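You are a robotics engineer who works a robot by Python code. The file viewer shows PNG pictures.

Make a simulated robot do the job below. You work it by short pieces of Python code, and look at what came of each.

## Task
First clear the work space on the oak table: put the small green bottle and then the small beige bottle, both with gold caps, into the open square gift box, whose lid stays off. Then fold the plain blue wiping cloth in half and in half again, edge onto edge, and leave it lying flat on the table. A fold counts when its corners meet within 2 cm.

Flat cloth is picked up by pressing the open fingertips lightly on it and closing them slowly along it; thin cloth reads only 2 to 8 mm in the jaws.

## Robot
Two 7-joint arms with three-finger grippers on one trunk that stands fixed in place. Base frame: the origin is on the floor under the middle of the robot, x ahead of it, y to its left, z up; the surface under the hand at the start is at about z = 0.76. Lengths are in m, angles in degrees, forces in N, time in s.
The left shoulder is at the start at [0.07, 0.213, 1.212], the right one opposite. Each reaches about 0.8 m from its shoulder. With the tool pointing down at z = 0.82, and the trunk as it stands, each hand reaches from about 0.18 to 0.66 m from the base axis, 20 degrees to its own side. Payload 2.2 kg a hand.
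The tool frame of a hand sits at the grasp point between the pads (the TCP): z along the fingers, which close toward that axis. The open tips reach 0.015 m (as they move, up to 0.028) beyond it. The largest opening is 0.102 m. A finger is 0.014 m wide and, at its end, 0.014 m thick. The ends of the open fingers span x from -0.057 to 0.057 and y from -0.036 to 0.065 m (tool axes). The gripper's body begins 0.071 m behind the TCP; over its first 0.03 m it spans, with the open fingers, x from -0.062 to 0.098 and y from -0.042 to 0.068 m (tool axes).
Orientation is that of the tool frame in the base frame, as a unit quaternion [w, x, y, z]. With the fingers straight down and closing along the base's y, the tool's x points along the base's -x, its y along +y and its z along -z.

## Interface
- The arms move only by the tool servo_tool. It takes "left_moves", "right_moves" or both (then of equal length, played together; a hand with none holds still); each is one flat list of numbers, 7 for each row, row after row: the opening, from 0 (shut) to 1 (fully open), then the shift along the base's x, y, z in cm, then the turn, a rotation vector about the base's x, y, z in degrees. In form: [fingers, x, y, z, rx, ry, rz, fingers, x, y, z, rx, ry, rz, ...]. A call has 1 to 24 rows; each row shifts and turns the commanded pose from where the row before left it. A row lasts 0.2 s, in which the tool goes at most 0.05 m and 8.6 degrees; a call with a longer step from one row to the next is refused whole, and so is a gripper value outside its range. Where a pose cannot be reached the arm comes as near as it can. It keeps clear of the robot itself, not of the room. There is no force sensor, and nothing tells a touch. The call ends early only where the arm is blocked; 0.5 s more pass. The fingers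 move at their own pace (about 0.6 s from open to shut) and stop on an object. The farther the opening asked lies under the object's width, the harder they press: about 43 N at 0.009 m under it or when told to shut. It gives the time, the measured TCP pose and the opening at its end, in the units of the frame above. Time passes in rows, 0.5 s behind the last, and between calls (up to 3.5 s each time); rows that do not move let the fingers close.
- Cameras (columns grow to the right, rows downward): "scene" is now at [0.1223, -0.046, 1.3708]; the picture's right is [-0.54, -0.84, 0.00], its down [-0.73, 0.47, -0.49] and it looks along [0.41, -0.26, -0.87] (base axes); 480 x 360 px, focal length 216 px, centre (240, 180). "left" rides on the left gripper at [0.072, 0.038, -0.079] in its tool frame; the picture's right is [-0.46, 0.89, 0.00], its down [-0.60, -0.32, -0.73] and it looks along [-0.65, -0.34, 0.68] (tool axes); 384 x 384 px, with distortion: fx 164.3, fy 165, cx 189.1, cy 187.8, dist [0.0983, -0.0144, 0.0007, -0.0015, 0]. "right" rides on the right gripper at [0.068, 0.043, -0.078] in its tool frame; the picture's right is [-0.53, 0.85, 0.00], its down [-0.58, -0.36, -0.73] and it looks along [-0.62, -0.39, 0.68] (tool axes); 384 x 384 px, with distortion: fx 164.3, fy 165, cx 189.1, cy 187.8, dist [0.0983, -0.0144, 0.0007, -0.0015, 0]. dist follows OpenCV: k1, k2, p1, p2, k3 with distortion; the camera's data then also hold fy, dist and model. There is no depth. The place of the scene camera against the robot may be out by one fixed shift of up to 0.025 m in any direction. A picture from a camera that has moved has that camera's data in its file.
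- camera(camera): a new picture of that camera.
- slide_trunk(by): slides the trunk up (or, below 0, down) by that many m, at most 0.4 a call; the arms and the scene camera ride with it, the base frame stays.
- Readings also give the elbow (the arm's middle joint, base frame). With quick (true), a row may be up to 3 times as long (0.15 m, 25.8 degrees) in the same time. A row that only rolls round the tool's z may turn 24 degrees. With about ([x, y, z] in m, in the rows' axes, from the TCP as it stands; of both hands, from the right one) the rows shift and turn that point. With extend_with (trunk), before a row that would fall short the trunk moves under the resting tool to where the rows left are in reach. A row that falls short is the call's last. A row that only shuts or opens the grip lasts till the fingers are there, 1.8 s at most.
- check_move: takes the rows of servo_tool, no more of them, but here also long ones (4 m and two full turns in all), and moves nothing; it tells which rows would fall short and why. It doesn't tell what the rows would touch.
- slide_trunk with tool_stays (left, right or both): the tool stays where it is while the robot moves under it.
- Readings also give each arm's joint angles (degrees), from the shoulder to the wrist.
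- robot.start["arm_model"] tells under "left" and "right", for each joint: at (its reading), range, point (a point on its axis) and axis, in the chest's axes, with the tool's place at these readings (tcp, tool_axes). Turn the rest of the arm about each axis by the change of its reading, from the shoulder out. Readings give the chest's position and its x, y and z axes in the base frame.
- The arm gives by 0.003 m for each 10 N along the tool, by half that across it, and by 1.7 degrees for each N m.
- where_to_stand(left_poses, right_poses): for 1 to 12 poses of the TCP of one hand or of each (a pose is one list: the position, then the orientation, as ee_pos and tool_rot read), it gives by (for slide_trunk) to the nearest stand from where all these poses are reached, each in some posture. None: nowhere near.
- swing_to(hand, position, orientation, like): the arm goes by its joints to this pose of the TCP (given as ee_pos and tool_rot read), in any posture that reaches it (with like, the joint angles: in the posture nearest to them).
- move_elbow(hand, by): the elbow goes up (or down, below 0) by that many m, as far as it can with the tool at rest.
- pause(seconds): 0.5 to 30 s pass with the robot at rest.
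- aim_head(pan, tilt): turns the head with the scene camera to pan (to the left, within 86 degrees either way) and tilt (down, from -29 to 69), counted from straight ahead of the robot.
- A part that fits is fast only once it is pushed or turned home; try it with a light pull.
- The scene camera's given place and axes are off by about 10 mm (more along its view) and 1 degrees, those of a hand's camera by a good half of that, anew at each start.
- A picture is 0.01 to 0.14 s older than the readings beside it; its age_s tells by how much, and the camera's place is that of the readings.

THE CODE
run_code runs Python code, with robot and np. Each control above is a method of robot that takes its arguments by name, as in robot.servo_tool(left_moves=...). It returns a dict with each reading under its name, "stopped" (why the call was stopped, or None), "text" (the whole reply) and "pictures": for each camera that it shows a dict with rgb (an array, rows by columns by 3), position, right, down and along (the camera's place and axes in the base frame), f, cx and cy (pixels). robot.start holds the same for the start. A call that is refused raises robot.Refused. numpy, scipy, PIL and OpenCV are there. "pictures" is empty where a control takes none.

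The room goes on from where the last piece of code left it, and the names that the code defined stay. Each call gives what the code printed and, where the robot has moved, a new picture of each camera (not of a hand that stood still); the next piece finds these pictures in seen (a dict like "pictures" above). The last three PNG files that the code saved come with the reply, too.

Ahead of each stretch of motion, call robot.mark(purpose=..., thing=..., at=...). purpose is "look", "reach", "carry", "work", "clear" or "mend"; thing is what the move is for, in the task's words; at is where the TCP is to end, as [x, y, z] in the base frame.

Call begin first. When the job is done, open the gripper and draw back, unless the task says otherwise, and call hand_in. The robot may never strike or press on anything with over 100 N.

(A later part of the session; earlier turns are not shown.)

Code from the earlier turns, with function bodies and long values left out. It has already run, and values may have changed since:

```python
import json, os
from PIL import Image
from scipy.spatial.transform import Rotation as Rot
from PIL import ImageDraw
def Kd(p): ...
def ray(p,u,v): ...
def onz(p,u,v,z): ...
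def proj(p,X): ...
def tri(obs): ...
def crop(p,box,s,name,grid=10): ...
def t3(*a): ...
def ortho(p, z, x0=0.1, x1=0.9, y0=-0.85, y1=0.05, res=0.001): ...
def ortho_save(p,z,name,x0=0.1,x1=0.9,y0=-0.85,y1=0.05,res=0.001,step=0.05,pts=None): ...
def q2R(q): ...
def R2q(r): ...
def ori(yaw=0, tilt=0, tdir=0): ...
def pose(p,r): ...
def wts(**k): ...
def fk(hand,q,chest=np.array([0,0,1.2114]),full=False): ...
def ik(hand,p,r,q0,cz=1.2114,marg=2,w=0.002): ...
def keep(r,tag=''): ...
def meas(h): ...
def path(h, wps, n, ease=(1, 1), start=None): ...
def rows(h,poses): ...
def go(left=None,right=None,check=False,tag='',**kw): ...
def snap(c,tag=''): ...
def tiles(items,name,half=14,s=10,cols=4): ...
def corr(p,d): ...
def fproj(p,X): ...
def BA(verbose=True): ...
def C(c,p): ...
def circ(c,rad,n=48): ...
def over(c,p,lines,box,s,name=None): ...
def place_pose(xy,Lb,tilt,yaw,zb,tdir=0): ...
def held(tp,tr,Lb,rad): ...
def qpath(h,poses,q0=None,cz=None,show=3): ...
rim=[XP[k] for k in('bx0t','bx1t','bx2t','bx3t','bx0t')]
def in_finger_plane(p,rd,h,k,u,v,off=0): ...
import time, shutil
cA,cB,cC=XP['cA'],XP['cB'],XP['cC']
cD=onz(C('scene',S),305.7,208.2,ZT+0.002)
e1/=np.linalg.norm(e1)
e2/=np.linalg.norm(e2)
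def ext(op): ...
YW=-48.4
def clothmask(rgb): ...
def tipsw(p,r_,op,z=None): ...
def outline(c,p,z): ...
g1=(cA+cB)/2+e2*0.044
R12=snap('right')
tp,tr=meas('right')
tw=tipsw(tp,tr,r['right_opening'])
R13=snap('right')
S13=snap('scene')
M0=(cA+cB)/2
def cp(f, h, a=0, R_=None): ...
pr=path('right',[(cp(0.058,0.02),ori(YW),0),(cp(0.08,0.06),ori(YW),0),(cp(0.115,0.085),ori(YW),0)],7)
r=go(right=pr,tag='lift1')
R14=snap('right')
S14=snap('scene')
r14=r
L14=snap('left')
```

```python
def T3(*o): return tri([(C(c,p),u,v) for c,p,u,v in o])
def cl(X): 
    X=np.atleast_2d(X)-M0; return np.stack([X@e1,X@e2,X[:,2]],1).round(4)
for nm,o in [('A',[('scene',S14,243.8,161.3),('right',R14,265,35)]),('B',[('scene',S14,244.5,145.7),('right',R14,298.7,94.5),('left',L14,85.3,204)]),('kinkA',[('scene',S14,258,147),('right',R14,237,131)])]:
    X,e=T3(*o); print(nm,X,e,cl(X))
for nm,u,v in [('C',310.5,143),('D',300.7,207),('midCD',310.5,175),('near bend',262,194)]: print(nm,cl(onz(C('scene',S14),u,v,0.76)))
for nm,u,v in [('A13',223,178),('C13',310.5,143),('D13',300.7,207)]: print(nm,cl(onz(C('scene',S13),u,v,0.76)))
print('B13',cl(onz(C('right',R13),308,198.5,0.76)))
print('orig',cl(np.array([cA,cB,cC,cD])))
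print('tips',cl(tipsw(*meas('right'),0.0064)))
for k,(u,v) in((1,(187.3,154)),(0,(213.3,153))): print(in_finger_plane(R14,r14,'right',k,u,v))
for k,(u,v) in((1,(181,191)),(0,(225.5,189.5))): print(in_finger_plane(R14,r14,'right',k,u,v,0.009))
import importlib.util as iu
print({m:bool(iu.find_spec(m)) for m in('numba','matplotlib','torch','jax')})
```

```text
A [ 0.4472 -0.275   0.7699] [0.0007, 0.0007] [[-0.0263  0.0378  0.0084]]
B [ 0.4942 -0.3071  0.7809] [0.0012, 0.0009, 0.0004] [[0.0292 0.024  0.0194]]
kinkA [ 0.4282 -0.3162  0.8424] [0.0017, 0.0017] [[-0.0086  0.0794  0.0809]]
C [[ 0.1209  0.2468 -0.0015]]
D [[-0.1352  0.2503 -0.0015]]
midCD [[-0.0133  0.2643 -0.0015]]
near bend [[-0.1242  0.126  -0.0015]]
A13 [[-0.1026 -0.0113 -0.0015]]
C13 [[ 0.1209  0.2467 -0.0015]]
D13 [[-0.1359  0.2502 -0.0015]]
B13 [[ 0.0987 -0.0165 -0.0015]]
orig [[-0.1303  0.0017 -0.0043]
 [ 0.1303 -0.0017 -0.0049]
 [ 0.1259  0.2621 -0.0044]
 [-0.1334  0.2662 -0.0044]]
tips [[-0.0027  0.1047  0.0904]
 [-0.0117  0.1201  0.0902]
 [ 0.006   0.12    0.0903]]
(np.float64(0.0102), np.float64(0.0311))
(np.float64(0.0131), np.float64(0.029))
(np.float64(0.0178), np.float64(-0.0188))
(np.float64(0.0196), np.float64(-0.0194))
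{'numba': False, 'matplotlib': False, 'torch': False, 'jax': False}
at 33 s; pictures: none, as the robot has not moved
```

```python
def ext(op): return 0.028 if op<0.06 else 0.028-0.013*((op-0.06)/0.042)**1.7
src=r'''
import numpy as np, scipy.sparse as sp, copy
from scipy.spatial import cKDTree
from PIL import Image, ImageDraw
FA=np.radians([90,-30,210])
def dot(a,b): return np.einsum('ij,ij->i',a,b)
def cross(a,b): return np.stack([a[:,1]*b[:,2]-a[:,2]*b[:,1],a[:,2]*b[:,0]-a[:,0]*b[:,2],a[:,0]*b[:,1]-a[:,1]*b[:,0]],1)
def closest(p,a,b,c):
    ab=b-a;ac=c-a;ap=p-a
    d00=dot(ab,ab);d01=dot(ab,ac);d11=dot(ac,ac);d20=dot(ap,ab);d21=dot(ap,ac);den=d00*d11-d01*d01+1e-18
    v=(d11*d20-d01*d21)/den;w=(d00*d21-d01*d20)/den;u=1-v-w
    W=np.stack([u,v,w],1)
    t=np.clip(d20/d00,0,1);m=(w<0);W[m]=np.stack([1-t,t,0*t],1)[m]
    t=np.clip(d21/d11,0,1);m=(v<0);W[m]=np.stack([1-t,0*t,t],1)[m]
    bc=c-b;t=np.clip(dot(p-b,bc)/dot(bc,bc),0,1);m=(u<0);W[m]=np.stack([0*t,1-t,t],1)[m]
    return W
class Cloth:
    def __init__(s,corners,z0,N=19,c=0.015,ksh=0.3,mu=0.5,muc=0.5,th=0.003,seed=0,damp=4.):
        s.N=N;s.z0=z0;s.mu=mu;s.muc=muc;s.th=th;s.damp=damp;s.L=0.26;h=s.h=s.L/(N-1);n=s.n=N*N
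        I=np.arange(n).reshape(N,N);s.I=I
        u,v=np.meshgrid(np.linspace(0,1,N),np.linspace(0,1,N),indexing='ij');s.uv=np.stack([u.ravel(),v.ravel()],1)
        A,B,C,D=[np.array(k,float) for k in corners];u=s.uv[:,:1];v=s.uv[:,1:]
        s.x=A*(1-u)*(1-v)+B*u*(1-v)+C*u*v+D*(1-u)*v;s.x[:,2]=z0
        s.v=np.zeros((n,3));s.rho=0.3;s.m=s.rho*s.L**2/n;s.dt=5e-4;s.k=0.30*s.m/s.dt**2
        E1=np.r_[np.c_[I[:-1].ravel(),I[1:].ravel()],np.c_[I[:,:-1].ravel(),I[:,1:].ravel()]]
        E2=np.r_[np.c_[I[:-1,:-1].ravel(),I[1:,1:].ravel()],np.c_[I[1:,:-1].ravel(),I[:-1,1:].ravel()]]
        E=np.r_[E1,E2];s.ke=np.r_[np.full(len(E1),s.k),np.full(len(E2),s.k*ksh)]
        s.G=sp.csr_matrix((np.tile([-1.,1.],len(E)),(np.repeat(np.arange(len(E)),2),E.ravel())),shape=(len(E),n));s.GT=s.G.T.tocsr()
        s.l0=np.linalg.norm(s.G@s.x,axis=1)
        s.x[:,2]+=np.random.RandomState(seed).rand(n)*0.0008
        D2=sp.diags([1.,-2.,1.],[0,1,2],shape=(N-2,N));D1=sp.diags([-1.,1.],[0,1],shape=(N-1,N));Id=sp.eye(N)
        a=sp.kron(D2,Id);b=sp.kron(Id,D2);m=sp.kron(D1,D1)
        s.Q0=((a.T@a+b.T@b+2*m.T@m)/h**2).tocsr();s.setc(c)
        T=[]
        for i in range(N-1):
            for j in range(N-1):
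                p,q,r,t=I[i,j],I[i+1,j],I[i+1,j+1],I[i,j+1]
                T+=[(p,q,r),(p,r,t)] if (i+j)%2 else [(p,q,t),(q,r,t)]
        s.T=np.array(T);s.Tuv=s.uv[s.T].mean(1)
        M=2*N-1;P=np.zeros((M,N))
        for i in range(M): P[i,i//2]+=.5;P[i,(i+1)//2]+=.5
        s.Sm=sp.kron(sp.csr_matrix(P),sp.csr_matrix(P)).tocsr()
        s.VT=sp.csr_matrix((np.ones(s.T.size),(s.T.ravel(),np.repeat(np.arange(len(s.T)),3))),shape=(n,len(s.T)))
        s.xi=np.zeros((2*n,3));s.att={};s.hands={};s.t=0;s.table=None
    def setc(s,c): s.c=c;s.Q=s.Q0*(s.rho*9.81*c**3)
    def copy(s): return copy.deepcopy(s)
    def tips(s,st):
        p,R,op=st;rho=op/2+0.007;e=0.028 if op<0.06 else 0.028-0.013*((op-0.06)/0.042)**1.7
        return p+np.stack([rho*np.cos(FA),rho*np.sin(FA),np.full(3,e)],1)@R.T
    def attach(s,h,fingers=(0,1,2),zt=0.012,top_only=False):
        tp=s.tips(s.hands[h]);R=s.hands[h][1];X=s.Sm@s.x;UV=s.Sm@s.uv;ids=[];fs=[];off=[]
        for k in fingers:
            d=np.linalg.norm((X-tp[k])[:,:2],axis=1);ok=(d<0.008)&(np.abs(X[:,2]-tp[k,2])<zt);got=[]
            for i in np.where(ok)[0][np.argsort(d[ok])]:
                if all(np.linalg.norm(UV[i]-UV[j])*s.L>0.03 for j in got): got.append(i)
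            if top_only and got: got=[max(got,key=lambda i:X[i,2])]
            for i in got: ids.append(i);fs.append(k);off.append(R.T@(X[i]-tp[k]))
        s.att[h]=(s.Sm[ids],np.array(fs),np.array(off),s.Sm[ids].T.tocsr());return [(k,(UV[i]*s.L).round(3)) for k,i in zip(fs,ids)]
    def release(s,h): s.att.pop(h,None)
    def contacts(s):
        x=s.x;T=s.T;a,b,c=x[T[:,0]],x[T[:,1]],x[T[:,2]];cen=(a+b+c)/3
        pr=cKDTree(x).sparse_distance_matrix(cKDTree(cen),s.h*0.78+s.th,output_type='ndarray');i=pr['i'];j=pr['j']
        du=(s.uv[i]-s.Tuv[j])*s.L;m=dot(du,du)>(1.45*s.h)**2;i=i[m];j=j[m];s.J=None
        if len(i):
            W=closest(x[i],a[j],b[j],c[j]);d=x[i]-(W[:,:1]*a[j]+W[:,1:2]*b[j]+W[:,2:]*c[j]);dn=np.sqrt(dot(d,d))+1e-9
            m=dn<s.th+0.0015
            if m.any():
                i,j,W,d,dn=i[m],j[m],W[m],d[m],dn[m];vn=s.VT@cross(b-a,c-a);key=2*i+(dot(d,vn[i])>0)
                o=np.lexsort((dn,key));f=np.r_[True,key[o][1:]!=key[o][:-1]];o=o[f]
                i,j,W,key=i[o],j[o],W[o],key[o];s.cn=d[o]/dn[o,None];k=len(i)
                s.J=sp.csr_matrix((np.c_[np.ones(k),-W].ravel(),np.c_[i,T[j]].ravel(),np.arange(0,4*k+1,4)),shape=(k,s.n));s.JT=s.J.T.tocsr();s.key=key
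                s.cxi=s.xi[key]
        s.xi=np.zeros((2*s.n,3))
    def fcontacts(s,tp,ax):
        X=s.Sm@s.x;out=[]
        for k in range(len(tp)):
            d=X-(tp[k]-ax[k]*0.006);t=np.clip(-(d@ax[k]),0,0.05);d=d+t[:,None]*ax[k];i=np.where(dot(d,d)<0.0105**2)[0]
            if len(i): out.append(np.c_[i,np.full(len(i),k)])
        if not out: s.F=None;return
        o=np.concatenate(out);s.F=s.Sm[o[:,0]];s.FT=s.F.T.tocsr();s.fk=o[:,1]
    def run(s,T,**tg):
        # tg: hand -> (pos, Rot matrix, opening) reached linearly in T
        ns=int(round(T/s.dt));dt=s.dt;hs=list(s.hands)
        t0={h:s.tips(s.hands[h]) for h in hs};R0={h:s.hands[h][1] for h in hs}
        for h in tg: s.hands[h]=tg[h]
        if hs:
            TP0=np.concatenate([t0[h] for h in hs]);TP1=np.concatenate([s.tips(s.hands[h]) for h in hs]);TV=(TP1-TP0)/T
            AX0=np.concatenate([np.tile(R0[h][:,2],(3,1)) for h in hs]);AX1=np.concatenate([np.tile(s.hands[h][1][:,2],(3,1)) for h in hs])
        AT=[]
        for h,(Sa,fs,off,SaT) in s.att.items():
            if len(fs): AT.append((Sa,SaT,t0[h][fs]+off@R0[h].T,s.tips(s.hands[h])[fs]+off@s.hands[h][1].T))
        kc=s.k*0.5;cc=0.1*s.m/dt;s.J=None;s.F=None
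        for it in range(ns):
            al=(it+1)/ns;x=s.x;v=s.v
            if hs: tp=TP0+(TP1-TP0)*al;ax=AX0+(AX1-AX0)*al
            if it%10==0:
                if s.J is not None: s.xi[s.key]=s.cxi
                s.contacts()
                if hs: s.fcontacts(tp,ax)
            xd=x+v*(0.5*dt)
            d=s.G@xd;l=np.sqrt(dot(d,d));f=-(s.GT@(d*(s.ke*(1-s.l0/l))[:,None]))-s.Q@(x+v*0.004)
            f[:,2]-=s.m*9.81
            if s.J is not None:
                d=s.J@x;u=s.J@v;un=dot(u,s.cn);pen=s.th-dot(d,s.cn);fn=np.maximum(kc*pen-cc*un,0)*(pen>0)
                xi=s.cxi-(kc*0.3*dt)*u;xi-=s.cn*dot(xi,s.cn)[:,None];xn=np.sqrt(dot(xi,xi))+1e-15
                xi*=np.minimum(1,s.muc*np.maximum(kc*pen,0)/xn)[:,None];s.cxi=xi
                f+=s.JT@(s.cn*fn[:,None]+xi)
            if s.F is not None:
                a_=ax[s.fk];d=s.F@x-(tp[s.fk]-a_*0.006);t=np.clip(-dot(d,a_),0,0.05);d=d+t[:,None]*a_;l=np.sqrt(dot(d,d))+1e-9;nn=d/l[:,None]
                fn=np.maximum(0.0075-l,0)*kc*0.4;u=s.F@v-TV[s.fk];u-=nn*dot(u,nn)[:,None];ul=np.sqrt(dot(u,u))+1e-12
                f+=s.FT@(nn*fn[:,None]-u*np.minimum(cc,0.7*fn/ul)[:,None])
            for Sa,SaT,a0,a1 in AT: f+=SaT@((a0+(a1-a0)*al-Sa@xd)*s.k)
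            v=(v+f*(dt/s.m))*(1-s.damp*dt)
            dv=np.maximum((s.z0-x[:,2])/dt-v[:,2],0)
            if s.table is not None: dv*=(x[:,:2]@s.table[0]>s.table[1])&(x[:,2]>s.z0-0.003)
            v[:,2]+=dv;vt=np.sqrt(v[:,0]**2+v[:,1]**2)+1e-12;v[:,:2]*=np.maximum(0,1-s.mu*dv/vt)[:,None]
            s.v=v;s.x=x+v*dt
        if s.J is not None: s.xi[s.key]=s.cxi
        s.t+=T
    def corners(s): I=s.I;return s.x[[I[0,0],I[-1,0],I[-1,-1],I[0,-1]]]
    def draw(s,pf,eye,im,col=((90,140,190),(200,120,150))):
        d=ImageDraw.Draw(im);uv=pf(s.x);x=s.x;T=s.T;n=cross(x[T[:,1]]-x[T[:,0]],x[T[:,2]]-x[T[:,0]]);n/=np.linalg.norm(n,axis=1)[:,None]+1e-12
        cen=x[T].mean(1);w=eye-cen;dist=np.linalg.norm(w,axis=1);sd=dot(n,w)<0;lt=np.array([0.35,0.45,0.82]);sh=0.45+0.55*np.clip(np.where(sd,-1,1)*(n@lt),0,1)
        W,H=im.size;zb=np.full((H,W),9e9);arr=np.array(im);dv=np.linalg.norm(eye-x,axis=1)
        for k in range(len(T)):
            p=uv[T[k]];x0,y0=np.maximum(np.floor(p.min(0)),0).astype(int);x1,y1=np.minimum(np.ceil(p.max(0))+1,(W,H)).astype(int)
            if x1<=x0 or y1<=y0: continue
            X,Y=np.meshgrid(np.arange(x0,x1),np.arange(y0,y1));den=(p[1,0]-p[0,0])*(p[2,1]-p[0,1])-(p[2,0]-p[0,0])*(p[1,1]-p[0,1])
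            if abs(den)<1e-6: continue
            b1=((X-p[0,0])*(p[2,1]-p[0,1])-(p[2,0]-p[0,0])*(Y-p[0,1]))/den;b2=((p[1,0]-p[0,0])*(Y-p[0,1])-(X-p[0,0])*(p[1,1]-p[0,1]))/den
            z=dv[T[k,0]]*(1-b1-b2)+dv[T[k,1]]*b1+dv[T[k,2]]*b2;m=(b1>=0)&(b2>=0)&(b1+b2<=1)&(z<zb[y0:y1,x0:x1])
            zb[y0:y1,x0:x1][m]=z[m];arr[y0:y1,x0:x1][m]=np.array(col[0 if sd[k] else 1])*sh[k]
        im.paste(Image.fromarray(arr));d=ImageDraw.Draw(im);I=s.I
        d.line([tuple(p) for p in uv[np.r_[I[:,0],I[-1,:],I[::-1,-1],I[0,::-1]]]],fill=(20,20,60))
        for nm,p in zip('ABCD',pf(s.corners())): d.text(tuple(p),nm,fill=(255,0,0))
        for h in s.hands:
            for t in s.tips(s.hands[h]): d.line([tuple(p) for p in pf(np.array([t,t-s.hands[h][1][:,2]*0.045]))],fill=(0,150,130),width=3)
        return im
'''
open('clothsim.py','w').write(src)
import importlib,sys; sys.path.insert(0,os.getcwd()); import clothsim; importlib.reload(clothsim)
from clothsim import Cloth
def hs(p,R_,op): return (np.array(p,float),R_.as_matrix(),op)
def sim_pinch1(**k):
    s=Cloth([cA,cB,cC,cD],0.760,**k); p0=np.array([0.4608,-0.2988,0.7895]); p1=np.array([0.4575,-0.3,0.7895])
    s.hands['right']=hs(p0,ori(YW),0.0535); s.attach('right'); s.run(0.8,right=hs(p1,ori(YW),0.0064)); s.run(0.15); s13=s.copy()
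    for f,h in((0.058,0.02),(0.08,0.06),(0.115,0.087)): s.run(0.35,right=hs(cp(f,h),ori(YW),0.0064))
    s.run(0.5); return s13,s
def simview(s,c,p,box,sc):
    im=Image.new('RGB',((box[2]-box[0])*sc,(box[3]-box[1])*sc),(215,170,100)); q=C(c,p)
    return s.draw(lambda X:(fproj(q,X)-box[:2]+0.5)*sc,q['position'],im)
def sheet(ims,cols,name):
    W=max(i.width for i in ims);H=max(i.height for i in ims);out=Image.new('RGB',(W*cols,H*((len(ims)+cols-1)//cols)))
    for k,i in enumerate(ims): out.paste(i,((k%cols)*W,(k//cols)*H))
    out.save(name)
t=time.time(); s13,s14=sim_pinch1(c=0.015); print(time.time()-t)
print(cl(s13.corners()),cl(s14.corners()))
sheet([simview(s13,'scene',S13,(210,120,320,215),4),simview(s14,'scene',S14,(210,120,320,215),4),simview(s14,'right',R14,(0,0,384,300),1)],3,'a.png')
```

```text
4.948132038116455
[[-0.0808 -0.014  -0.0015]
 [ 0.1084  0.0108  0.0015]
 [ 0.1241  0.2463 -0.0015]
 [-0.1362  0.2466 -0.0015]] [[-0.0131  0.0392  0.0341]
 [ 0.0527  0.0794 -0.0007]
 [ 0.1246  0.2455 -0.0015]
 [-0.1334  0.2486 -0.0015]]
at 33 s; pictures: a.png
```

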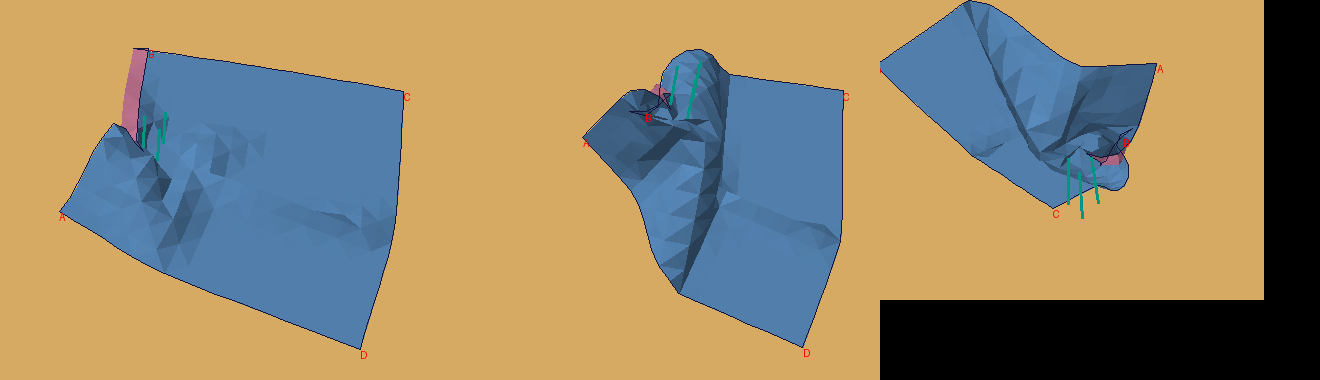

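```python
src=src.replace("s.k=0.30*s.m","s.k=0.2*s.m").replace("xd=x+v*(0.5*dt)","xd=x+v*(0.45*dt)").replace("v*0.004","v*0.002").replace("cc=0.1*s.m/dt","cc=0.06*s.m/dt")
open('clothsim.py','w').write(src); importlib.reload(clothsim); from clothsim import Cloth
ims=[]
t=time.time()
for c,ksh in((0.012,0.3),(0.018,0.3),(0.026,0.3),(0.018,0.02)):
    s13,s14=sim_pinch1(c=c,ksh=ksh); print(c,ksh,time.time()-t,cl(s13.corners())[:2].ravel(),cl(s14.corners())[:2].ravel(),np.abs(s14.v).max())
    ims+=[simview(s13,'scene',S13,(210,120,320,215),4),simview(s14,'scene',S14,(210,120,320,215),4),simview(s14,'right',R14,(0,0,384,300),1)]
sheet(ims,3,'a.png')
```

```text
Traceback (most recent call last):
  File "code35", line 3, in <module>
    open('clothsim.py','w').write(src); importlib.reload(clothsim); from clothsim import Cloth
                                        ~~~~~~~~~~~~~~~~^^^^^^^^^^
ImportError: module clothsim not in sys.modules
at 33 s; pictures: none, as the robot has not moved
```

```python
def loadsim():
    global Cloth
    ns={}; exec(src,ns); Cloth=ns['Cloth']
loadsim()
ims=[]
t=time.time()
for c,ksh in((0.012,0.3),(0.018,0.3),(0.026,0.3),(0.018,0.02)):
    s13,s14=sim_pinch1(c=c,ksh=ksh); print(c,ksh,time.time()-t,cl(s13.corners())[:2].ravel(),cl(s14.corners())[:2].ravel(),np.abs(s14.v).max())
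    ims+=[simview(s13,'scene',S13,(210,120,320,215),4),simview(s14,'scene',S14,(210,120,320,215),4),simview(s14,'right',R14,(0,0,384,300),1)]
sheet(ims,3,'a.png')
```

```text
0.012 0.3 5.811950922012329 [-0.0969  0.0071 -0.0009  0.0958 -0.0171 -0.0015] [0.0066 0.0827 0.0369 0.0688 0.0627 0.0125] 0.06253061704341885
0.018 0.3 11.196188688278198 [-0.1105 -0.0101 -0.0015  0.1043 -0.0152  0.0077] [-0.0199  0.0384  0.0052  0.09    0.0931  0.0433] 0.02411529415209008
0.026 0.3 16.62421989440918 [-0.1162 -0.0098  0.006   0.1178 -0.0096  0.0126] [-0.0707  0.0561  0.0056  0.0693  0.0642 -0.0015] 0.16309742420936635
0.018 0.02 22.08584713935852 [-0.1142 -0.0036 -0.0015  0.1062 -0.0099 -0.0015] [-0.0061  0.0572 -0.0015  0.0076  0.0415 -0.0015] 0.024805783973190783
at 33 s; pictures: a.png
```

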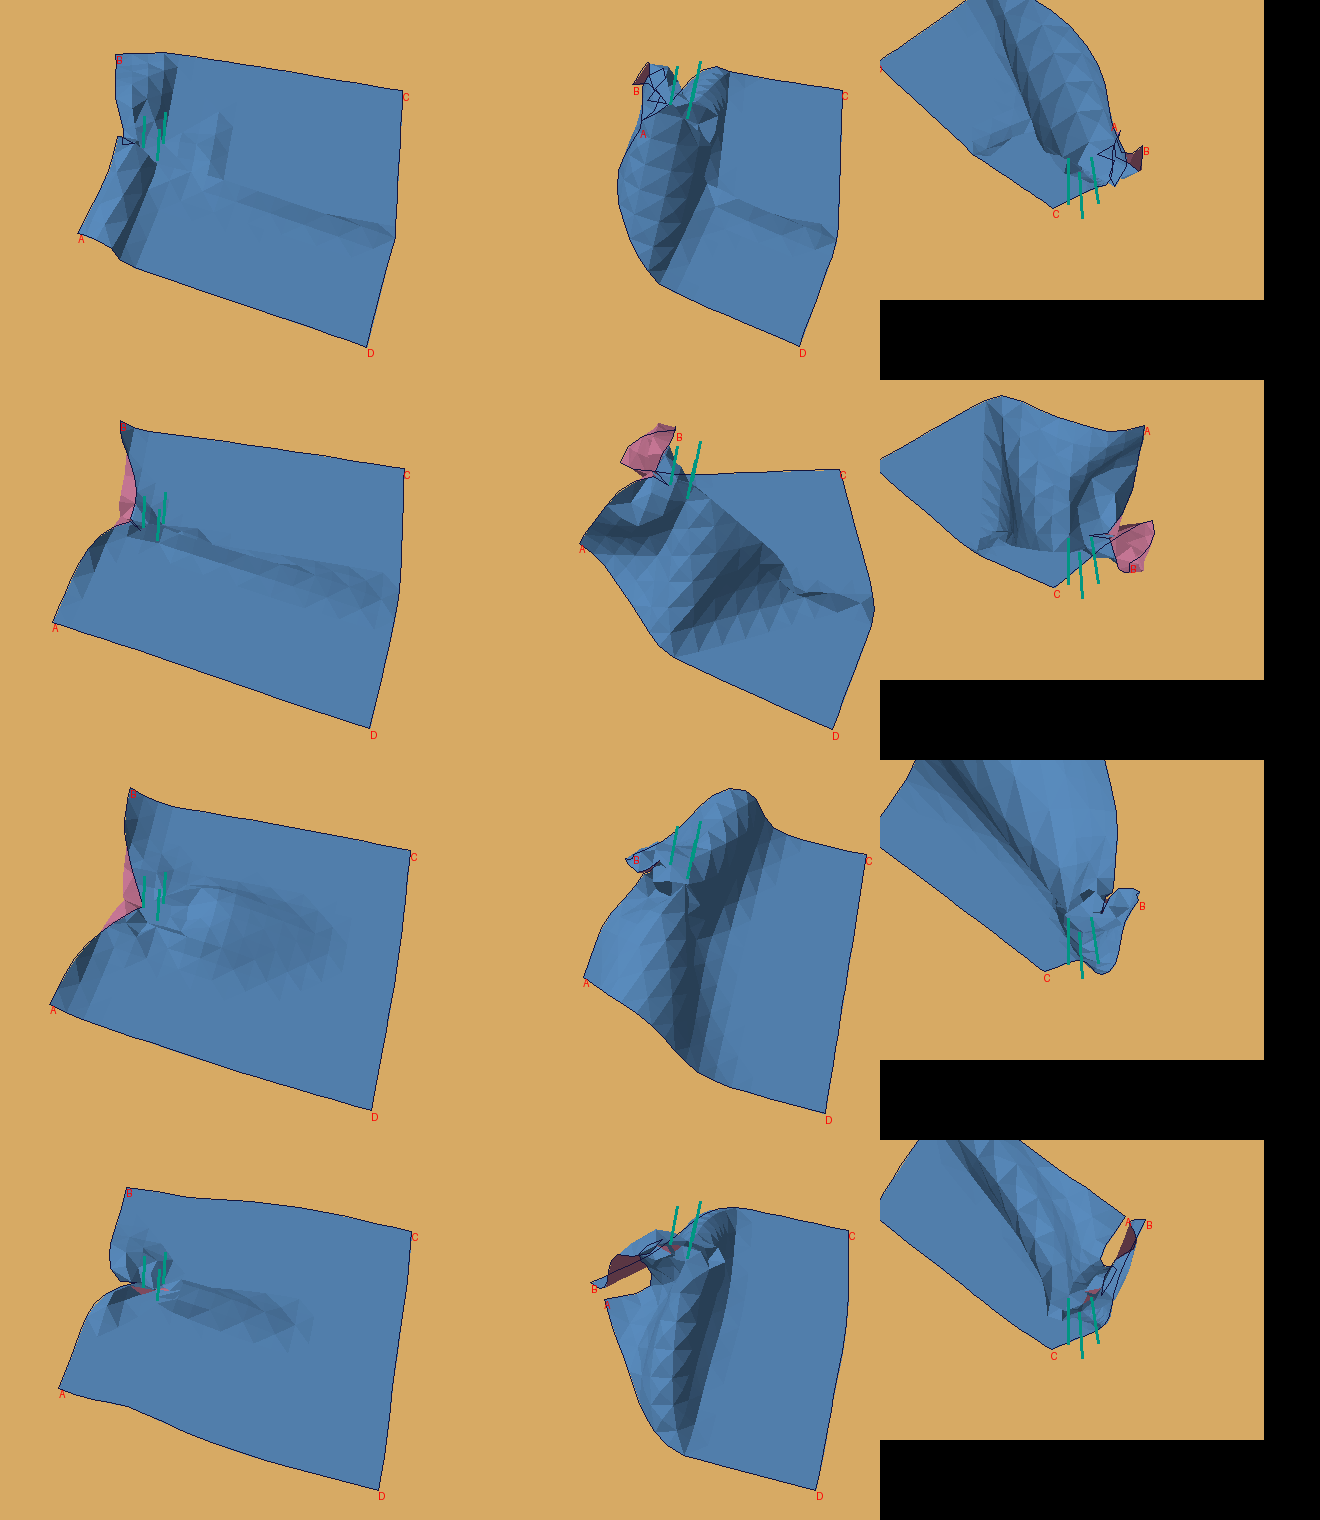

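```python
src=src.replace("""        s.att[h]=(s.Sm[ids],np.array(fs),np.array(off),s.Sm[ids].T.tocsr());return""",
"""        s.pin=getattr(s,'pin',{});s.pin[h]=None
        if ridge:
            cen=tp[list(fingers)].mean(0);d=np.linalg.norm((X-cen)[:,:2],axis=1);ok=(d<0.008)&(np.abs(X[:,2]-cen[2])<zt);got=[]
            for i in np.where(ok)[0][np.argsort(d[ok])]:
                if all(np.linalg.norm(UV[i]-UV[j])*s.L>0.03 for j in got): got.append(i)
            if top_only and got: got=[max(got,key=lambda i:X[i,2])]
            if got: s.pin[h]=(s.Sm[got],s.Sm[got].T.tocsr(),list(fingers),np.linalg.norm(tp[fingers[0]]-cen),(X[got]-cen)@R,R[2].copy())
        s.att[h]=(s.Sm[ids],np.array(fs),np.array(off),s.Sm[ids].T.tocsr());return""").replace("zt=0.012,top_only=False","zt=0.012,top_only=False,ridge=True")
src=src.replace("""        kc=s.k*0.5;""","""            if s.pin.get(h) is not None:
                Sa,SaT,fg,r0,off,up=s.pin[h];e=[]
                for tt,RR in((t0[h],R0[h]),(s.tips(s.hands[h]),s.hands[h][1])):
                    cen=tt[fg].mean(0);rr=np.linalg.norm(tt[fg[0]]-cen);hh=np.sqrt(max((r0-0.005)**2-(rr-0.005)**2,0))*0.85
                    e.append(cen+(off+up*hh)@RR.T)
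                AT.append((Sa,SaT,e[0],e[1]))
        kc=s.k*0.5;""").replace("np.maximum(0.0075-l,0)*kc*0.4","np.maximum(0.006-l,0)*kc*0.25").replace("0.7*fn/ul","0.4*fn/ul")
loadsim()
def sim_pinch1(**k):
    s=Cloth([cA,cB,cC,cD],0.760,**k); p0=np.array([0.4608,-0.2988,0.7895]); p1=np.array([0.4575,-0.3,0.7895])
    s.hands['right']=hs(p0,ori(YW),0.0535); s.attach('right')
    for a in(0.05,0.15,0.35,0.65,1): s.run(0.2,right=hs(p0+(p1-p0)*a,ori(YW),0.0535+(0.0064-0.0535)*a))
    s.run(0.15); s13=s.copy()
    for f,h in((0.058,0.02),(0.08,0.06),(0.115,0.087)): s.run(0.35,right=hs(cp(f,h),ori(YW),0.0064))
    s.run(0.5); return s13,s
ims=[];SIM={}
t=time.time()
for c,ksh in((0.012,0.02),(0.016,0.1),(0.021,0.1),(0.016,0.005)):
    s13,s14=sim_pinch1(c=c,ksh=ksh,N=21); SIM[c,ksh]=s14; print(c,ksh,time.time()-t,cl(s13.corners())[:2].ravel(),cl(s14.corners())[:2].ravel(),np.abs(s14.v).max())
    ims+=[simview(s13,'scene',S13,(210,120,320,215),4),simview(s14,'scene',S14,(210,120,320,215),4),simview(s14,'right',R14,(0,0,384,300),1)]
ims+=[crop(S13,(210,120,320,215),4,'b.png',0),crop(S14,(210,120,320,215),4,'b.png',0),crop(R14,(0,0,384,300),1,'b.png',0)]; os.remove('b.png')
sheet(ims,3,'a.png')
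```

```text
0.012 0.02 6.293580055236816 [-0.1165 -0.0001 -0.0015  0.1155 -0.0056 -0.0015] [-0.0126  0.0478 -0.0015 -0.0058  0.0594 -0.0015] 0.03914642279808888
0.016 0.1 12.410576343536377 [-0.1114 -0.0087 -0.0015  0.1078 -0.0146 -0.0015] [-0.003   0.0424  0.0006  0.0052  0.0402  0.0051] 0.048812354133643134
0.021 0.1 18.597408533096313 [-0.113  -0.0081 -0.0015  0.1087 -0.0146 -0.0015] [-0.0091  0.0418 -0.0015  0.0037  0.0403  0.0033] 0.017661082915095886
0.016 0.005 24.903770208358765 [-0.1221  0.0053 -0.0015  0.1185  0.0019 -0.0015] [-0.0242  0.0488 -0.0015  0.0103  0.0595 -0.0015] 0.01632999491453101
at 33 s; pictures: a.png
```

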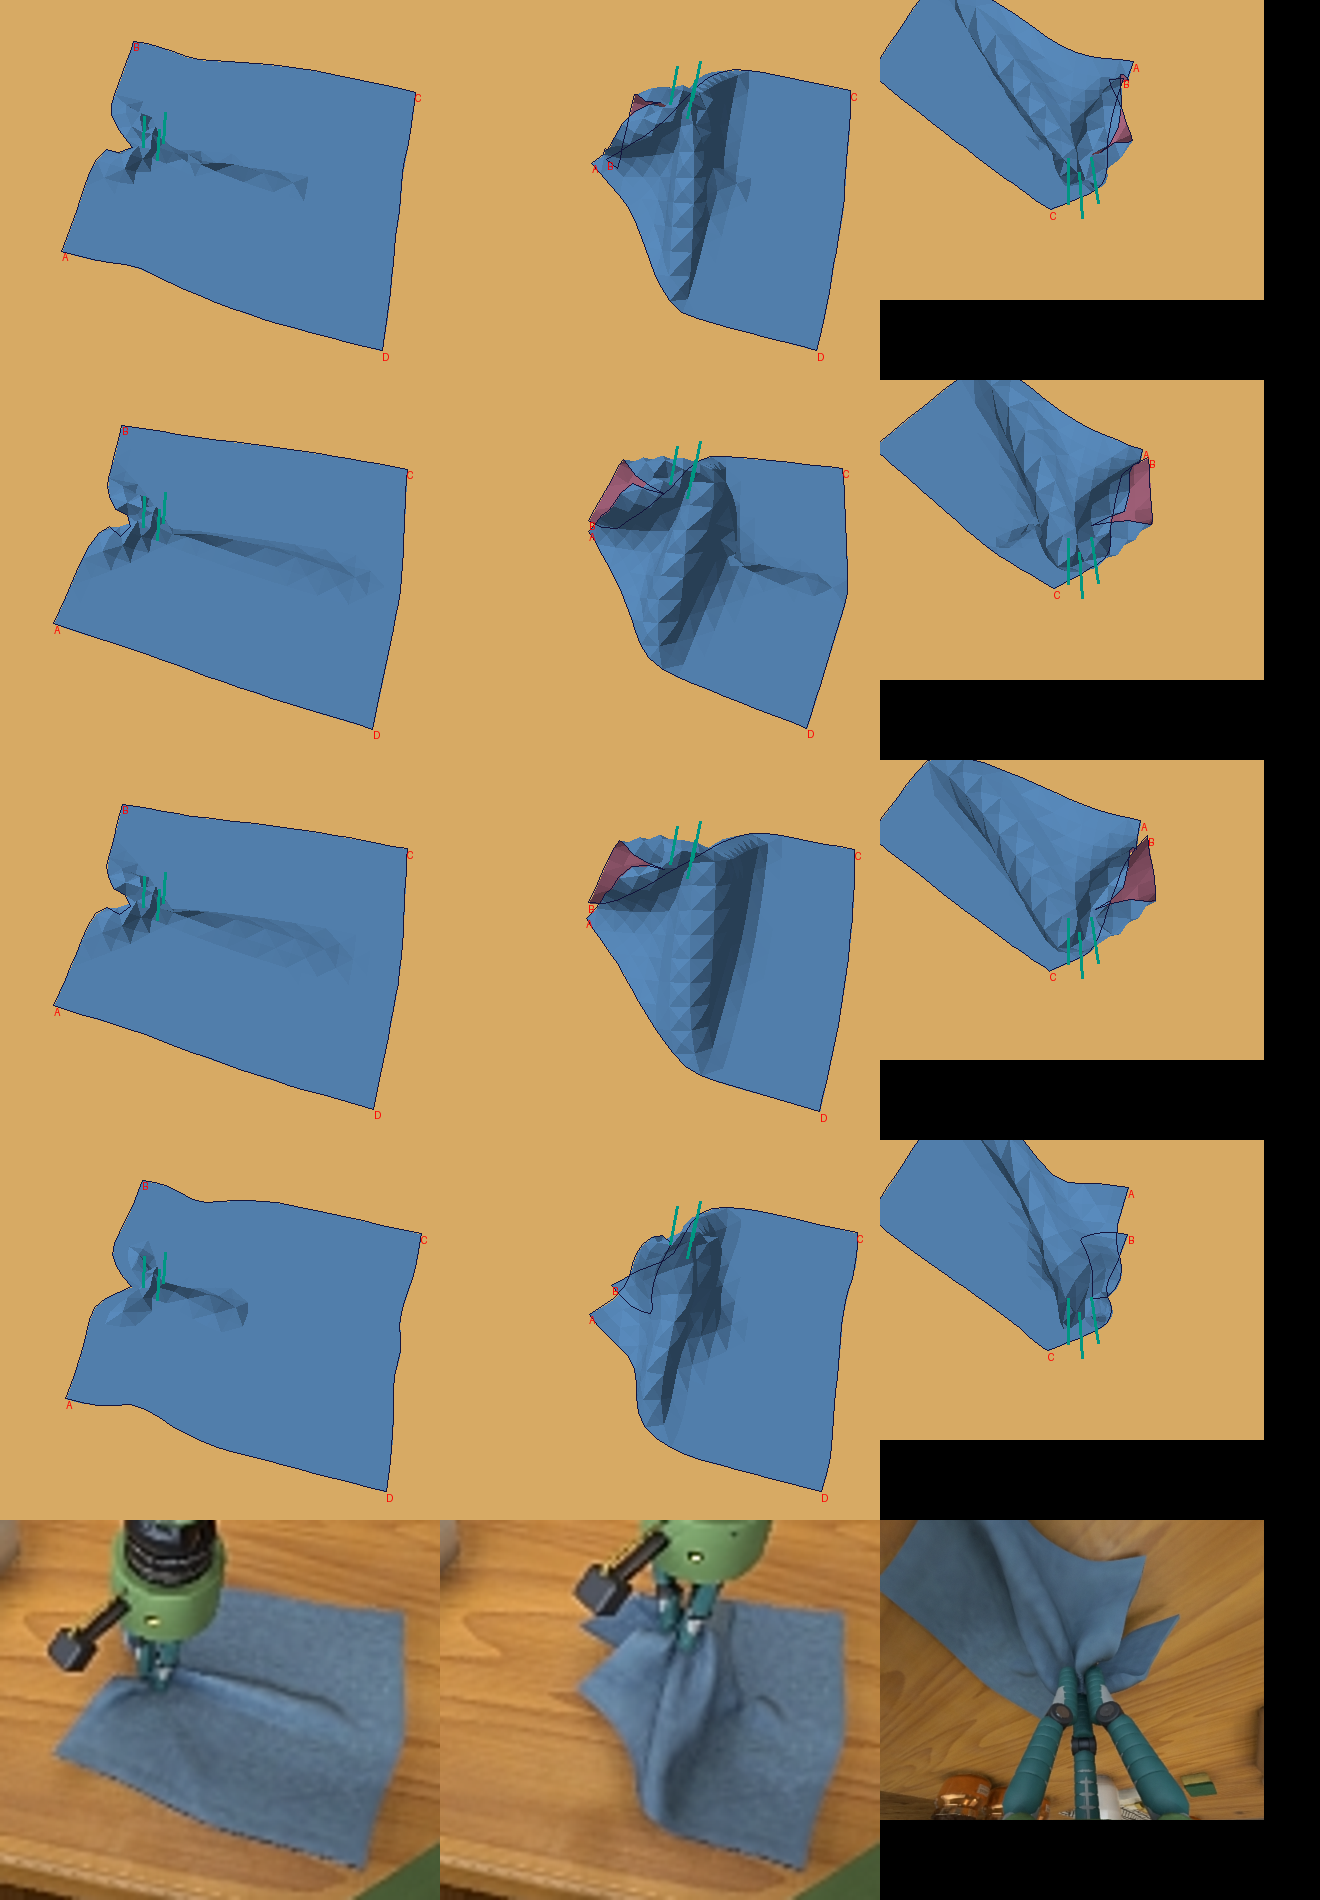

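```python
def topview(s,cen=(0.40,-0.34),W=400,sc=1000,side=False):
    im=Image.new('RGB',(W,W),(215,170,100)); d=ImageDraw.Draw(im)
    if not side:
        pf=lambda X:np.stack([W/2-(X[:,1]-cen[1])*sc,W/2-(X[:,0]-cen[0])*sc],1); eye=np.array([cen[0],cen[1],30.])
        d.line([tuple(p) for p in pf(np.array([[0.47,-0.035,0],[0.1,-0.357,0]]))],fill='black'); d.line([tuple(p) for p in pf(np.array(rim))],fill='white')
    else:
        az=np.radians(side); w=np.array([np.cos(az)*0.87,np.sin(az)*0.87,-0.5]); rt=np.array([np.sin(az),-np.cos(az),0]); dn=np.cross(w,rt); c3=np.array([cen[0],cen[1],0.80])
        pf=lambda X:np.stack([W/2+(X-c3)@rt*sc,W/2+(X-c3)@dn*sc],1); eye=c3-w*30
    return s.draw(pf,eye,im)
def simgo(s,dt=0.2,**ps):
    n=len(next(iter(ps.values())))
    for i in range(n): s.run(dt,**{h:hs(p[i][0],p[i][1],max(p[i][2]*0.102,0.0064)) for h,p in ps.items()})
def sstate(s,h): p,R_,op=s.hands[h]; return [p,Rot.from_matrix(R_),op/0.102]
def report(s):
    c=s.corners(); return 'AD %.3f BC %.3f AB %.3f CD %.3f maxh %.3f'%(np.linalg.norm(c[0]-c[3]),np.linalg.norm(c[1]-c[2]),np.linalg.norm(c[0]-c[1]),np.linalg.norm(c[2]-c[3]),s.x[:,2].max()-s.z0)
ims=[];t=time.time()
for key in((0.012,0.02),(0.016,0.1),(0.021,0.1)):
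    s=SIM[key].copy()
    T=lambda a:ori(YW,a,41.5)
    simgo(s,right=path('right',[(cp(0.17,0.09,0,T(25)),T(25),0),(cp(0.215,0.05,0,T(50)),T(50),0),(cp(0.225,0.025,0,T(50)),T(50),0)],8,start=sstate(s,'right')))
    ims+=[topview(s),topview(s,side=-48)]
    s.release('right')
    simgo(s,right=path('right',[(cp(0.225,0.035,0,T(50)),T(50),0.4),(cp(0.29,0.09,0,T(50)),T(50),0.4)],5,start=sstate(s,'right'))); s.run(0.8)
    ims+=[topview(s)]; print(key,report(s),time.time()-t)
sheet(ims,3,'a.png')
```

```text
(0.012, 0.02) AD 0.148 BC 0.205 AB 0.027 CD 0.260 maxh 0.023 7.622230768203735
(0.016, 0.1) AD 0.134 BC 0.185 AB 0.078 CD 0.259 maxh 0.040 14.15175461769104
(0.021, 0.1) AD 0.206 BC 0.104 AB 0.137 CD 0.260 maxh 0.058 19.730695724487305
at 33 s; pictures: a.png
```

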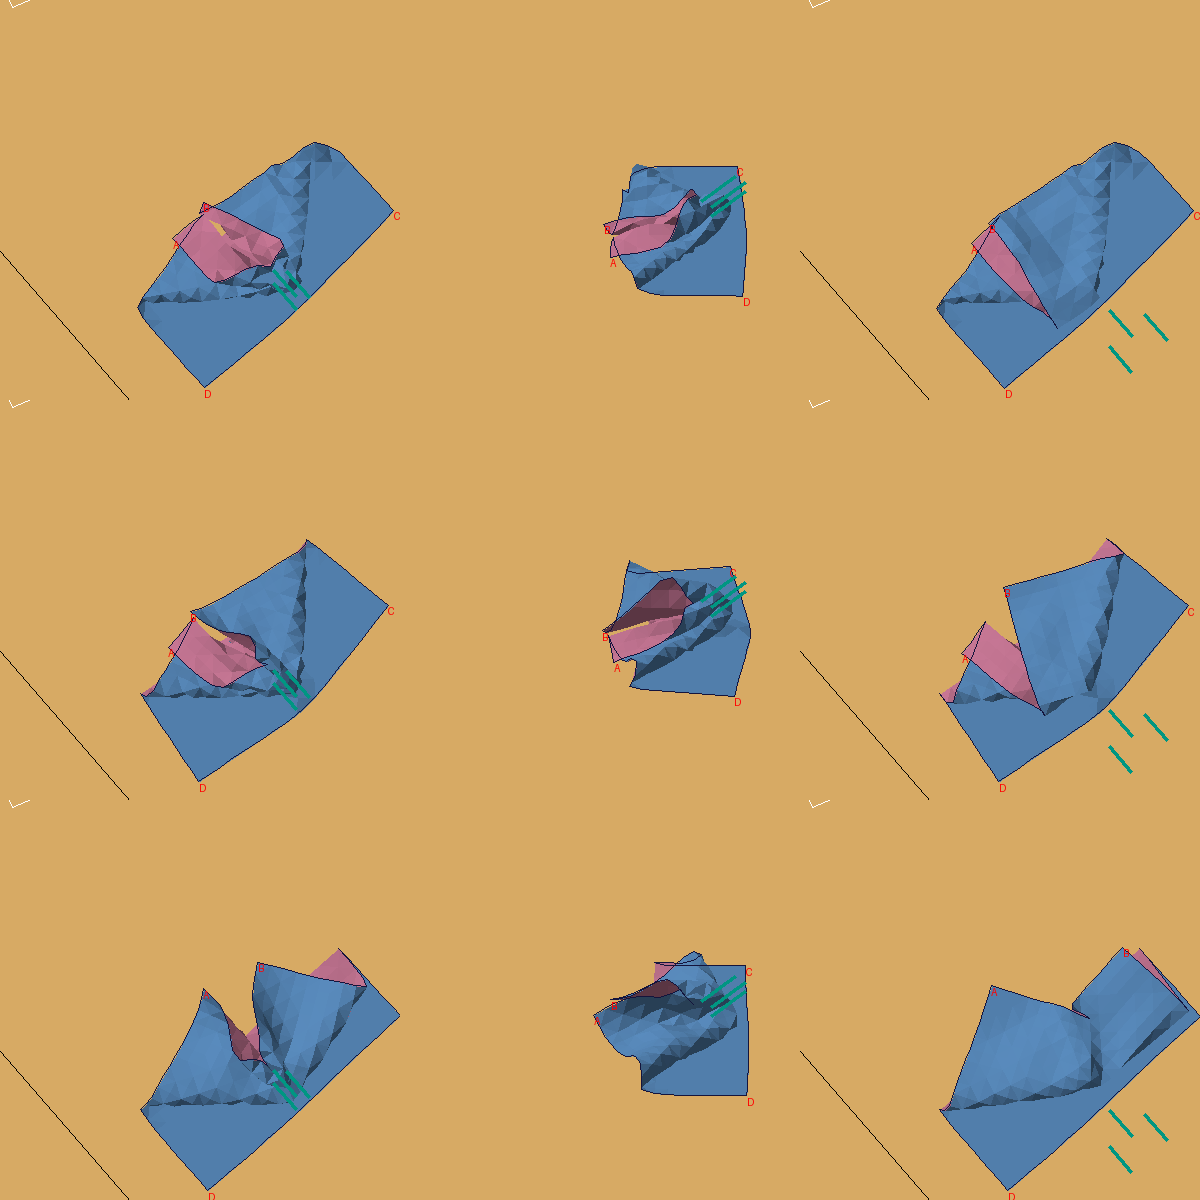

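```python
def mintilt(h,tip,cz,yaw,q0,dirs):
    for t in range(0,61,4):
        for td in dirs:
            R_=ori(yaw,t,td); q,e,ea=ik(h,np.array(tip)-R_.apply([0,0,0.028]),R_,q0,cz,marg=2)
            if e<0.0007 and ea<0.3: return t
            if t==0: break
    return 99
q0=np.array([85.,-15,-98,62,-91,77,-110])
t=time.time()
for cz in(1.212,1.11,1.03):
    print('cz',cz,' y:',[-0.14,-0.17,-0.2,-0.23,-0.26,-0.29])
    for x in(0.52,0.48,0.44,0.40,0.36,0.32):
        print(x,[mintilt('left',(x,y,0.762),cz,-45,q0,[np.degrees(np.arctan2(y-0.07,x-0.3))]) for y in(-0.14,-0.17,-0.2,-0.23,-0.26,-0.29)])
print(time.time()-t)
```

```text
cz 1.212  y: [-0.14, -0.17, -0.2, -0.23, -0.26, -0.29]
0.52 [12, 16, 24, 32, 40, 56]
0.48 [4, 8, 16, 24, 32, 40]
0.44 [0, 4, 12, 20, 24, 36]
0.4 [0, 0, 8, 16, 20, 32]
0.36 [0, 0, 4, 12, 20, 28]
0.32 [0, 0, 4, 8, 16, 24]
cz 1.11  y: [-0.14, -0.17, -0.2, -0.23, -0.26, -0.29]
0.52 [4, 8, 16, 24, 28, 40]
0.48 [0, 4, 12, 16, 24, 32]
0.44 [0, 0, 8, 12, 20, 28]
0.4 [0, 0, 4, 12, 16, 24]
0.36 [0, 0, 0, 8, 16, 24]
0.32 [0, 0, 0, 8, 16, 24]
cz 1.03  y: [-0.14, -0.17, -0.2, -0.23, -0.26, -0.29]
0.52 [4, 8, 16, 20, 28, 36]
0.48 [0, 4, 8, 16, 24, 32]
0.44 [0, 0, 4, 12, 20, 28]
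0.4 [0, 0, 4, 8, 16, 24]
0.36 [0, 0, 0, 8, 16, 24]
0.32 [0, 0, 0, 8, 16, 24]
59.34960675239563
at 33 s; pictures: none, as the robot has not moved
```

```python
for key in((0.014,0.3),(0.017,0.3)):
    SIM[key]=sim_pinch1(c=key[0],ksh=key[1],N=21)[1]; print(key,cl(SIM[key].corners()).ravel())
T=lambda a:ori(YW,a,41.5)
def putback(var):
    if var==0: w=[(0.06,0.075,-0.006,0),(0.02,0.04,-0.014,0),(0.003,0.002,-0.018,0)]
    if var==1: w=[(0.05,0.095,-0.008,0),(0.0,0.075,-0.018,0),(-0.005,0.04,-0.018,0),(0.0,0.002,-0.018,0)]
    if var==2: w=[(0.09,0.055,-0.003,0),(0.06,0.012,-0.006,0),(0.03,0.006,-0.012,0),(0.0,0.002,-0.018,0)]
    return [(cp(f,h,a,T(t_)),T(t_),0) for f,h,a,t_ in w]
ims=[];t=time.time();PB={}
for var in(0,1,2):
  for key in((0.014,0.3),(0.016,0.1)):
    s=SIM[key].copy(); w=putback(var)
    simgo(s,right=path('right',w,9,start=sstate(s,'right'))); ims+=[topview(s,(0.43,-0.32))]
    s.pin['right']=None
    simgo(s,right=[(w[-1][0],w[-1][1],g_) for g_ in(0.15,0.28,0.41,0.53)]); s.release('right'); s.hands={}; s.run(0.4)
    ims+=[topview(s,(0.43,-0.32))]; PB[var,key]=s; print(var,key,report(s),s.corners()[:,:2].ravel(),time.time()-t)
sheet(ims,4,'a.png')
```

```text
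(0.014, 0.3) [-0.0709  0.0772 -0.0008  0.0088  0.053   0.001   0.1275  0.2466 -0.0015
 -0.1318  0.2512 -0.0015]
(0.017, 0.3) [-0.0517  0.0305  0.0194  0.0267  0.0352  0.0106  0.1267  0.2454 -0.0015
 -0.1337  0.2524 -0.0015]
0 (0.014, 0.3) AD 0.266 BC 0.167 AB 0.200 CD 0.261 maxh 0.027 [ 0.4183 -0.1331  0.4581 -0.3287  0.4313 -0.4935  0.2332 -0.3243] 8.258382558822632
0 (0.016, 0.1) AD 0.265 BC 0.198 AB 0.148 CD 0.260 maxh 0.035 [ 0.4477 -0.1491  0.4433 -0.2971  0.4327 -0.4947  0.2425 -0.3169] 14.250163555145264
1 (0.014, 0.3) AD 0.200 BC 0.206 AB 0.228 CD 0.258 maxh 0.032 [ 0.4081 -0.1587  0.5655 -0.3243  0.4377 -0.4856  0.2631 -0.2957] 19.925153493881226
1 (0.016, 0.1) AD 0.213 BC 0.179 AB 0.056 CD 0.261 maxh 0.044 [ 0.4722 -0.2745  0.5181 -0.3058  0.4581 -0.4743  0.2612 -0.3037] 25.25891637802124
2 (0.014, 0.3) AD 0.266 BC 0.181 AB 0.202 CD 0.260 maxh 0.030 [ 0.4118 -0.1377  0.5209 -0.3077  0.4694 -0.481   0.2472 -0.3462] 31.335346698760986
2 (0.016, 0.1) AD 0.264 BC 0.195 AB 0.158 CD 0.260 maxh 0.029 [ 0.4807 -0.1785  0.5409 -0.3243  0.4381 -0.4895  0.2515 -0.3087] 38.87913370132446
at 33 s; pictures: a.png
```

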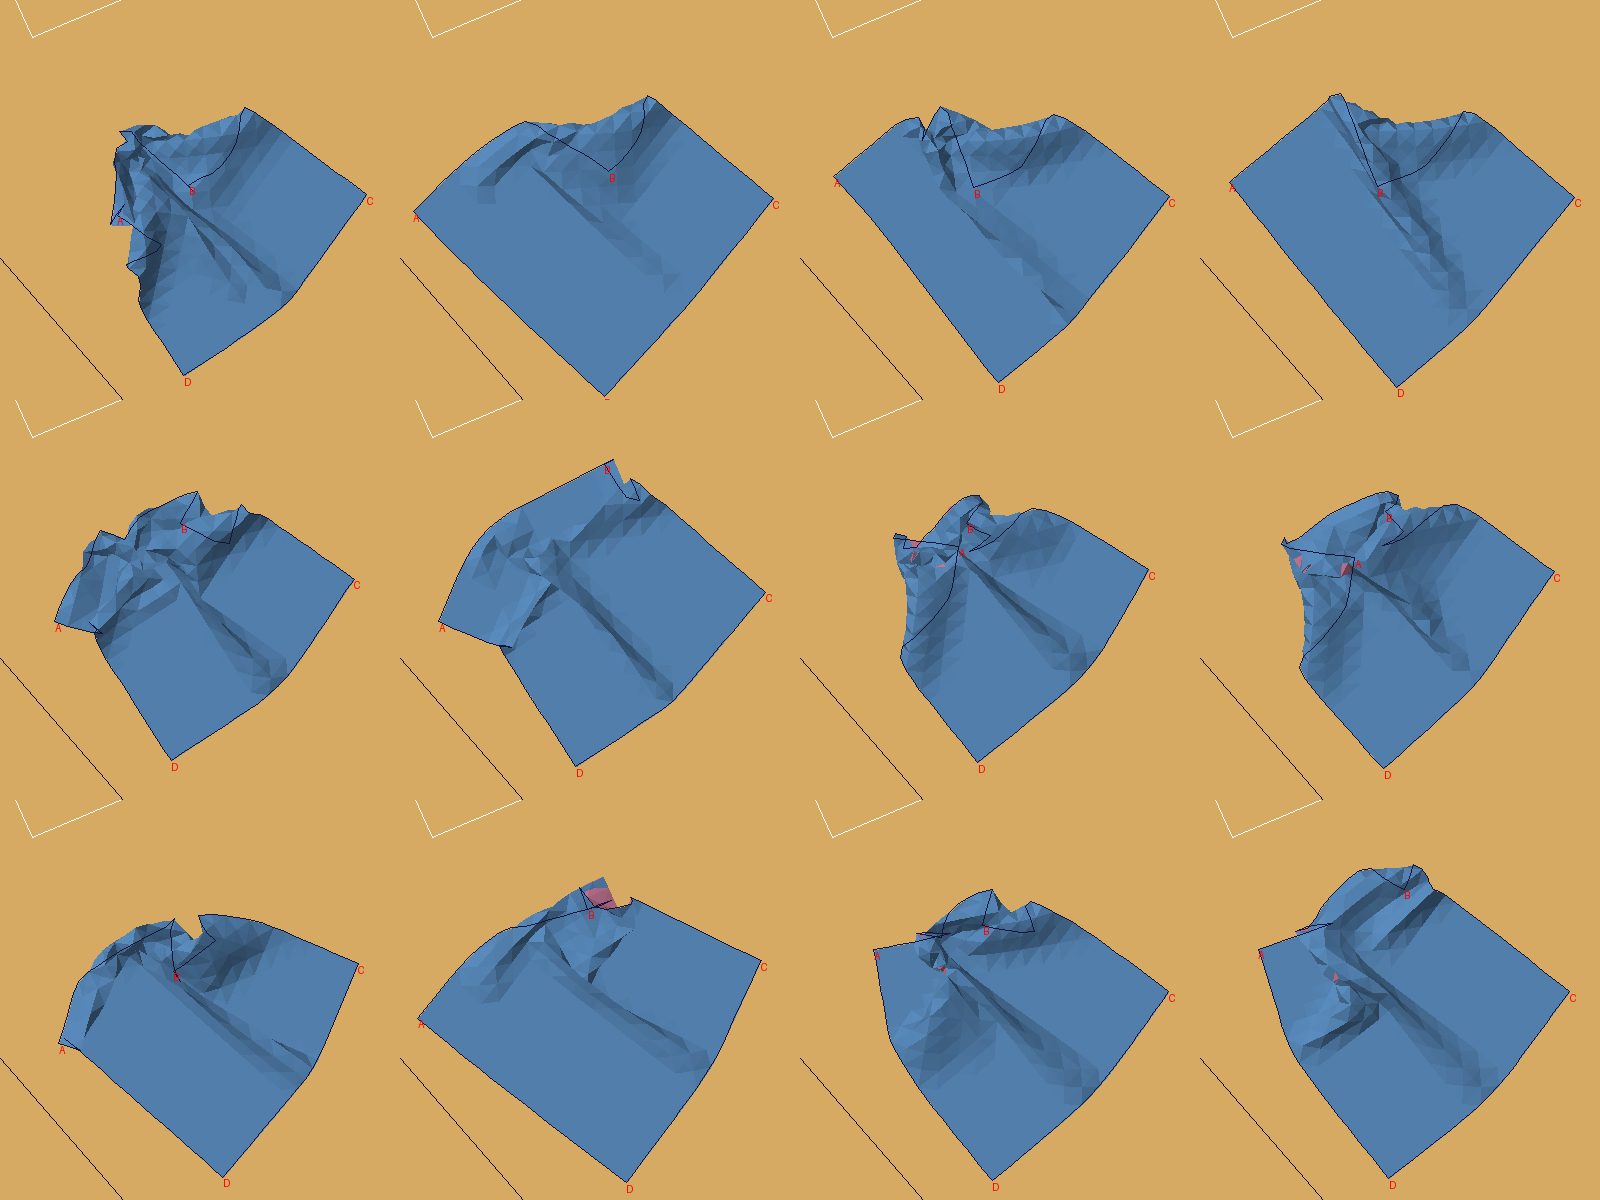

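```python
def corner_ok(s,k):
    cu=np.array([(0,0),(1,0),(1,1),(0,1)][k]); d=np.abs(s.uv-cu).sum(1)*s.L; m=d<0.067
    x=s.x; T_=s.T; tm=m[T_].all(1); n=np.cross(x[T_[tm,1]]-x[T_[tm,0]],x[T_[tm,2]]-x[T_[tm,0]]); n/=np.linalg.norm(n,axis=1)[:,None]
    far=d>0.1; dd=np.linalg.norm(x[m][:,None,:2]-x[far][None,:,:2],axis=2)<0.008
    cov=(dd&(x[far][None,:,2]>x[m][:,None,2])).any(1).mean()
    return round(float(-n[:,2].mean()),2),round(float(x[m,2].max()-s.z0),3),round(float(cov),2)
def wp(f,h,a,t_=0,dy=0,g_=0):
    R_=ori(YW+dy,t_,41.5+dy); return (cp(f,h,a,R_),R_,g_)
VAR={0:[wp(0.06,0.095,-0.01),wp(0.01,0.09,-0.025),wp(0.015,0.05,-0.025),wp(0.05,0.012,-0.025)],
     1:[wp(0.06,0.095,-0.01,15),wp(0.01,0.08,-0.025,35),wp(0.01,0.04,-0.025,35),wp(0.03,0.015,-0.025,35)],
     2:[wp(0.06,0.09,-0.01,15),wp(0.02,0.06,-0.025,40)],
     3:[wp(0.09,0.06,-0.005,20),wp(0.06,0.02,-0.01,40)]}
ims=[];t=time.time()
for var,w in VAR.items():
  for key in((0.017,0.3),(0.016,0.1)):
    s=SIM[key].copy()
    simgo(s,right=path('right',w,9,start=sstate(s,'right'))); ims+=[topview(s,(0.43,-0.32))]
    s.release('right')
    simgo(s,right=[(w[-1][0]+[0,0,dz],w[-1][1],g_) for g_,dz in((0.25,0),(0.45,0.01),(0.45,0.04))]); s.hands={}; s.run(0.4)
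    ims+=[topview(s,(0.43,-0.32))]; PB[var,key]=s; print(var,key,report(s),s.corners()[:2,:2].ravel(),corner_ok(s,0),corner_ok(s,1),round(time.time()-t))
sheet(ims,4,'a.png')
```

```text
0 (0.017, 0.3) AD 0.209 BC 0.264 AB 0.110 CD 0.252 maxh 0.034 [ 0.4141 -0.1857  0.5231 -0.1973] (-0.11, 0.019, 0.43) (1.0, 0.003, 0.67) 5
0 (0.016, 0.1) AD 0.232 BC 0.172 AB 0.082 CD 0.253 maxh 0.047 [ 0.4847 -0.2542  0.5474 -0.3078] (-0.81, 0.012, 0.71) (-0.91, 0.013, 0.0) 9
1 (0.017, 0.3) AD 0.264 BC 0.264 AB 0.107 CD 0.250 maxh 0.024 [ 0.4717 -0.1409  0.5522 -0.2109] (0.99, 0.008, 0.0) (1.0, 0.004, 0.62) 14
1 (0.016, 0.1) AD 0.226 BC 0.264 AB 0.097 CD 0.254 maxh 0.034 [ 0.4776 -0.2622  0.5605 -0.2128] (-0.95, 0.011, 0.9) (0.93, 0.015, 0.29) 18
2 (0.017, 0.3) AD 0.228 BC 0.264 AB 0.108 CD 0.256 maxh 0.038 [ 0.4531 -0.2238  0.5609 -0.2313] (0.29, 0.005, 0.95) (1.0, 0.001, 0.1) 22
2 (0.016, 0.1) AD 0.221 BC 0.221 AB 0.013 CD 0.260 maxh 0.052 [ 0.4668 -0.2694  0.4728 -0.2574] (-0.96, 0.009, 0.9) (-0.95, 0.01, 0.86) 26
3 (0.017, 0.3) AD 0.265 BC 0.264 AB 0.188 CD 0.259 maxh 0.028 [ 0.4298 -0.1879  0.5616 -0.3225] (1.0, 0.0, 0.0) (1.0, 0.0, 0.0) 31
3 (0.016, 0.1) AD 0.265 BC 0.243 AB 0.107 CD 0.260 maxh 0.043 [ 0.4323 -0.188   0.4538 -0.293 ] (1.0, 0.0, 0.0) (0.15, 0.014, 1.0) 37
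at 33 s; pictures: a.png
```

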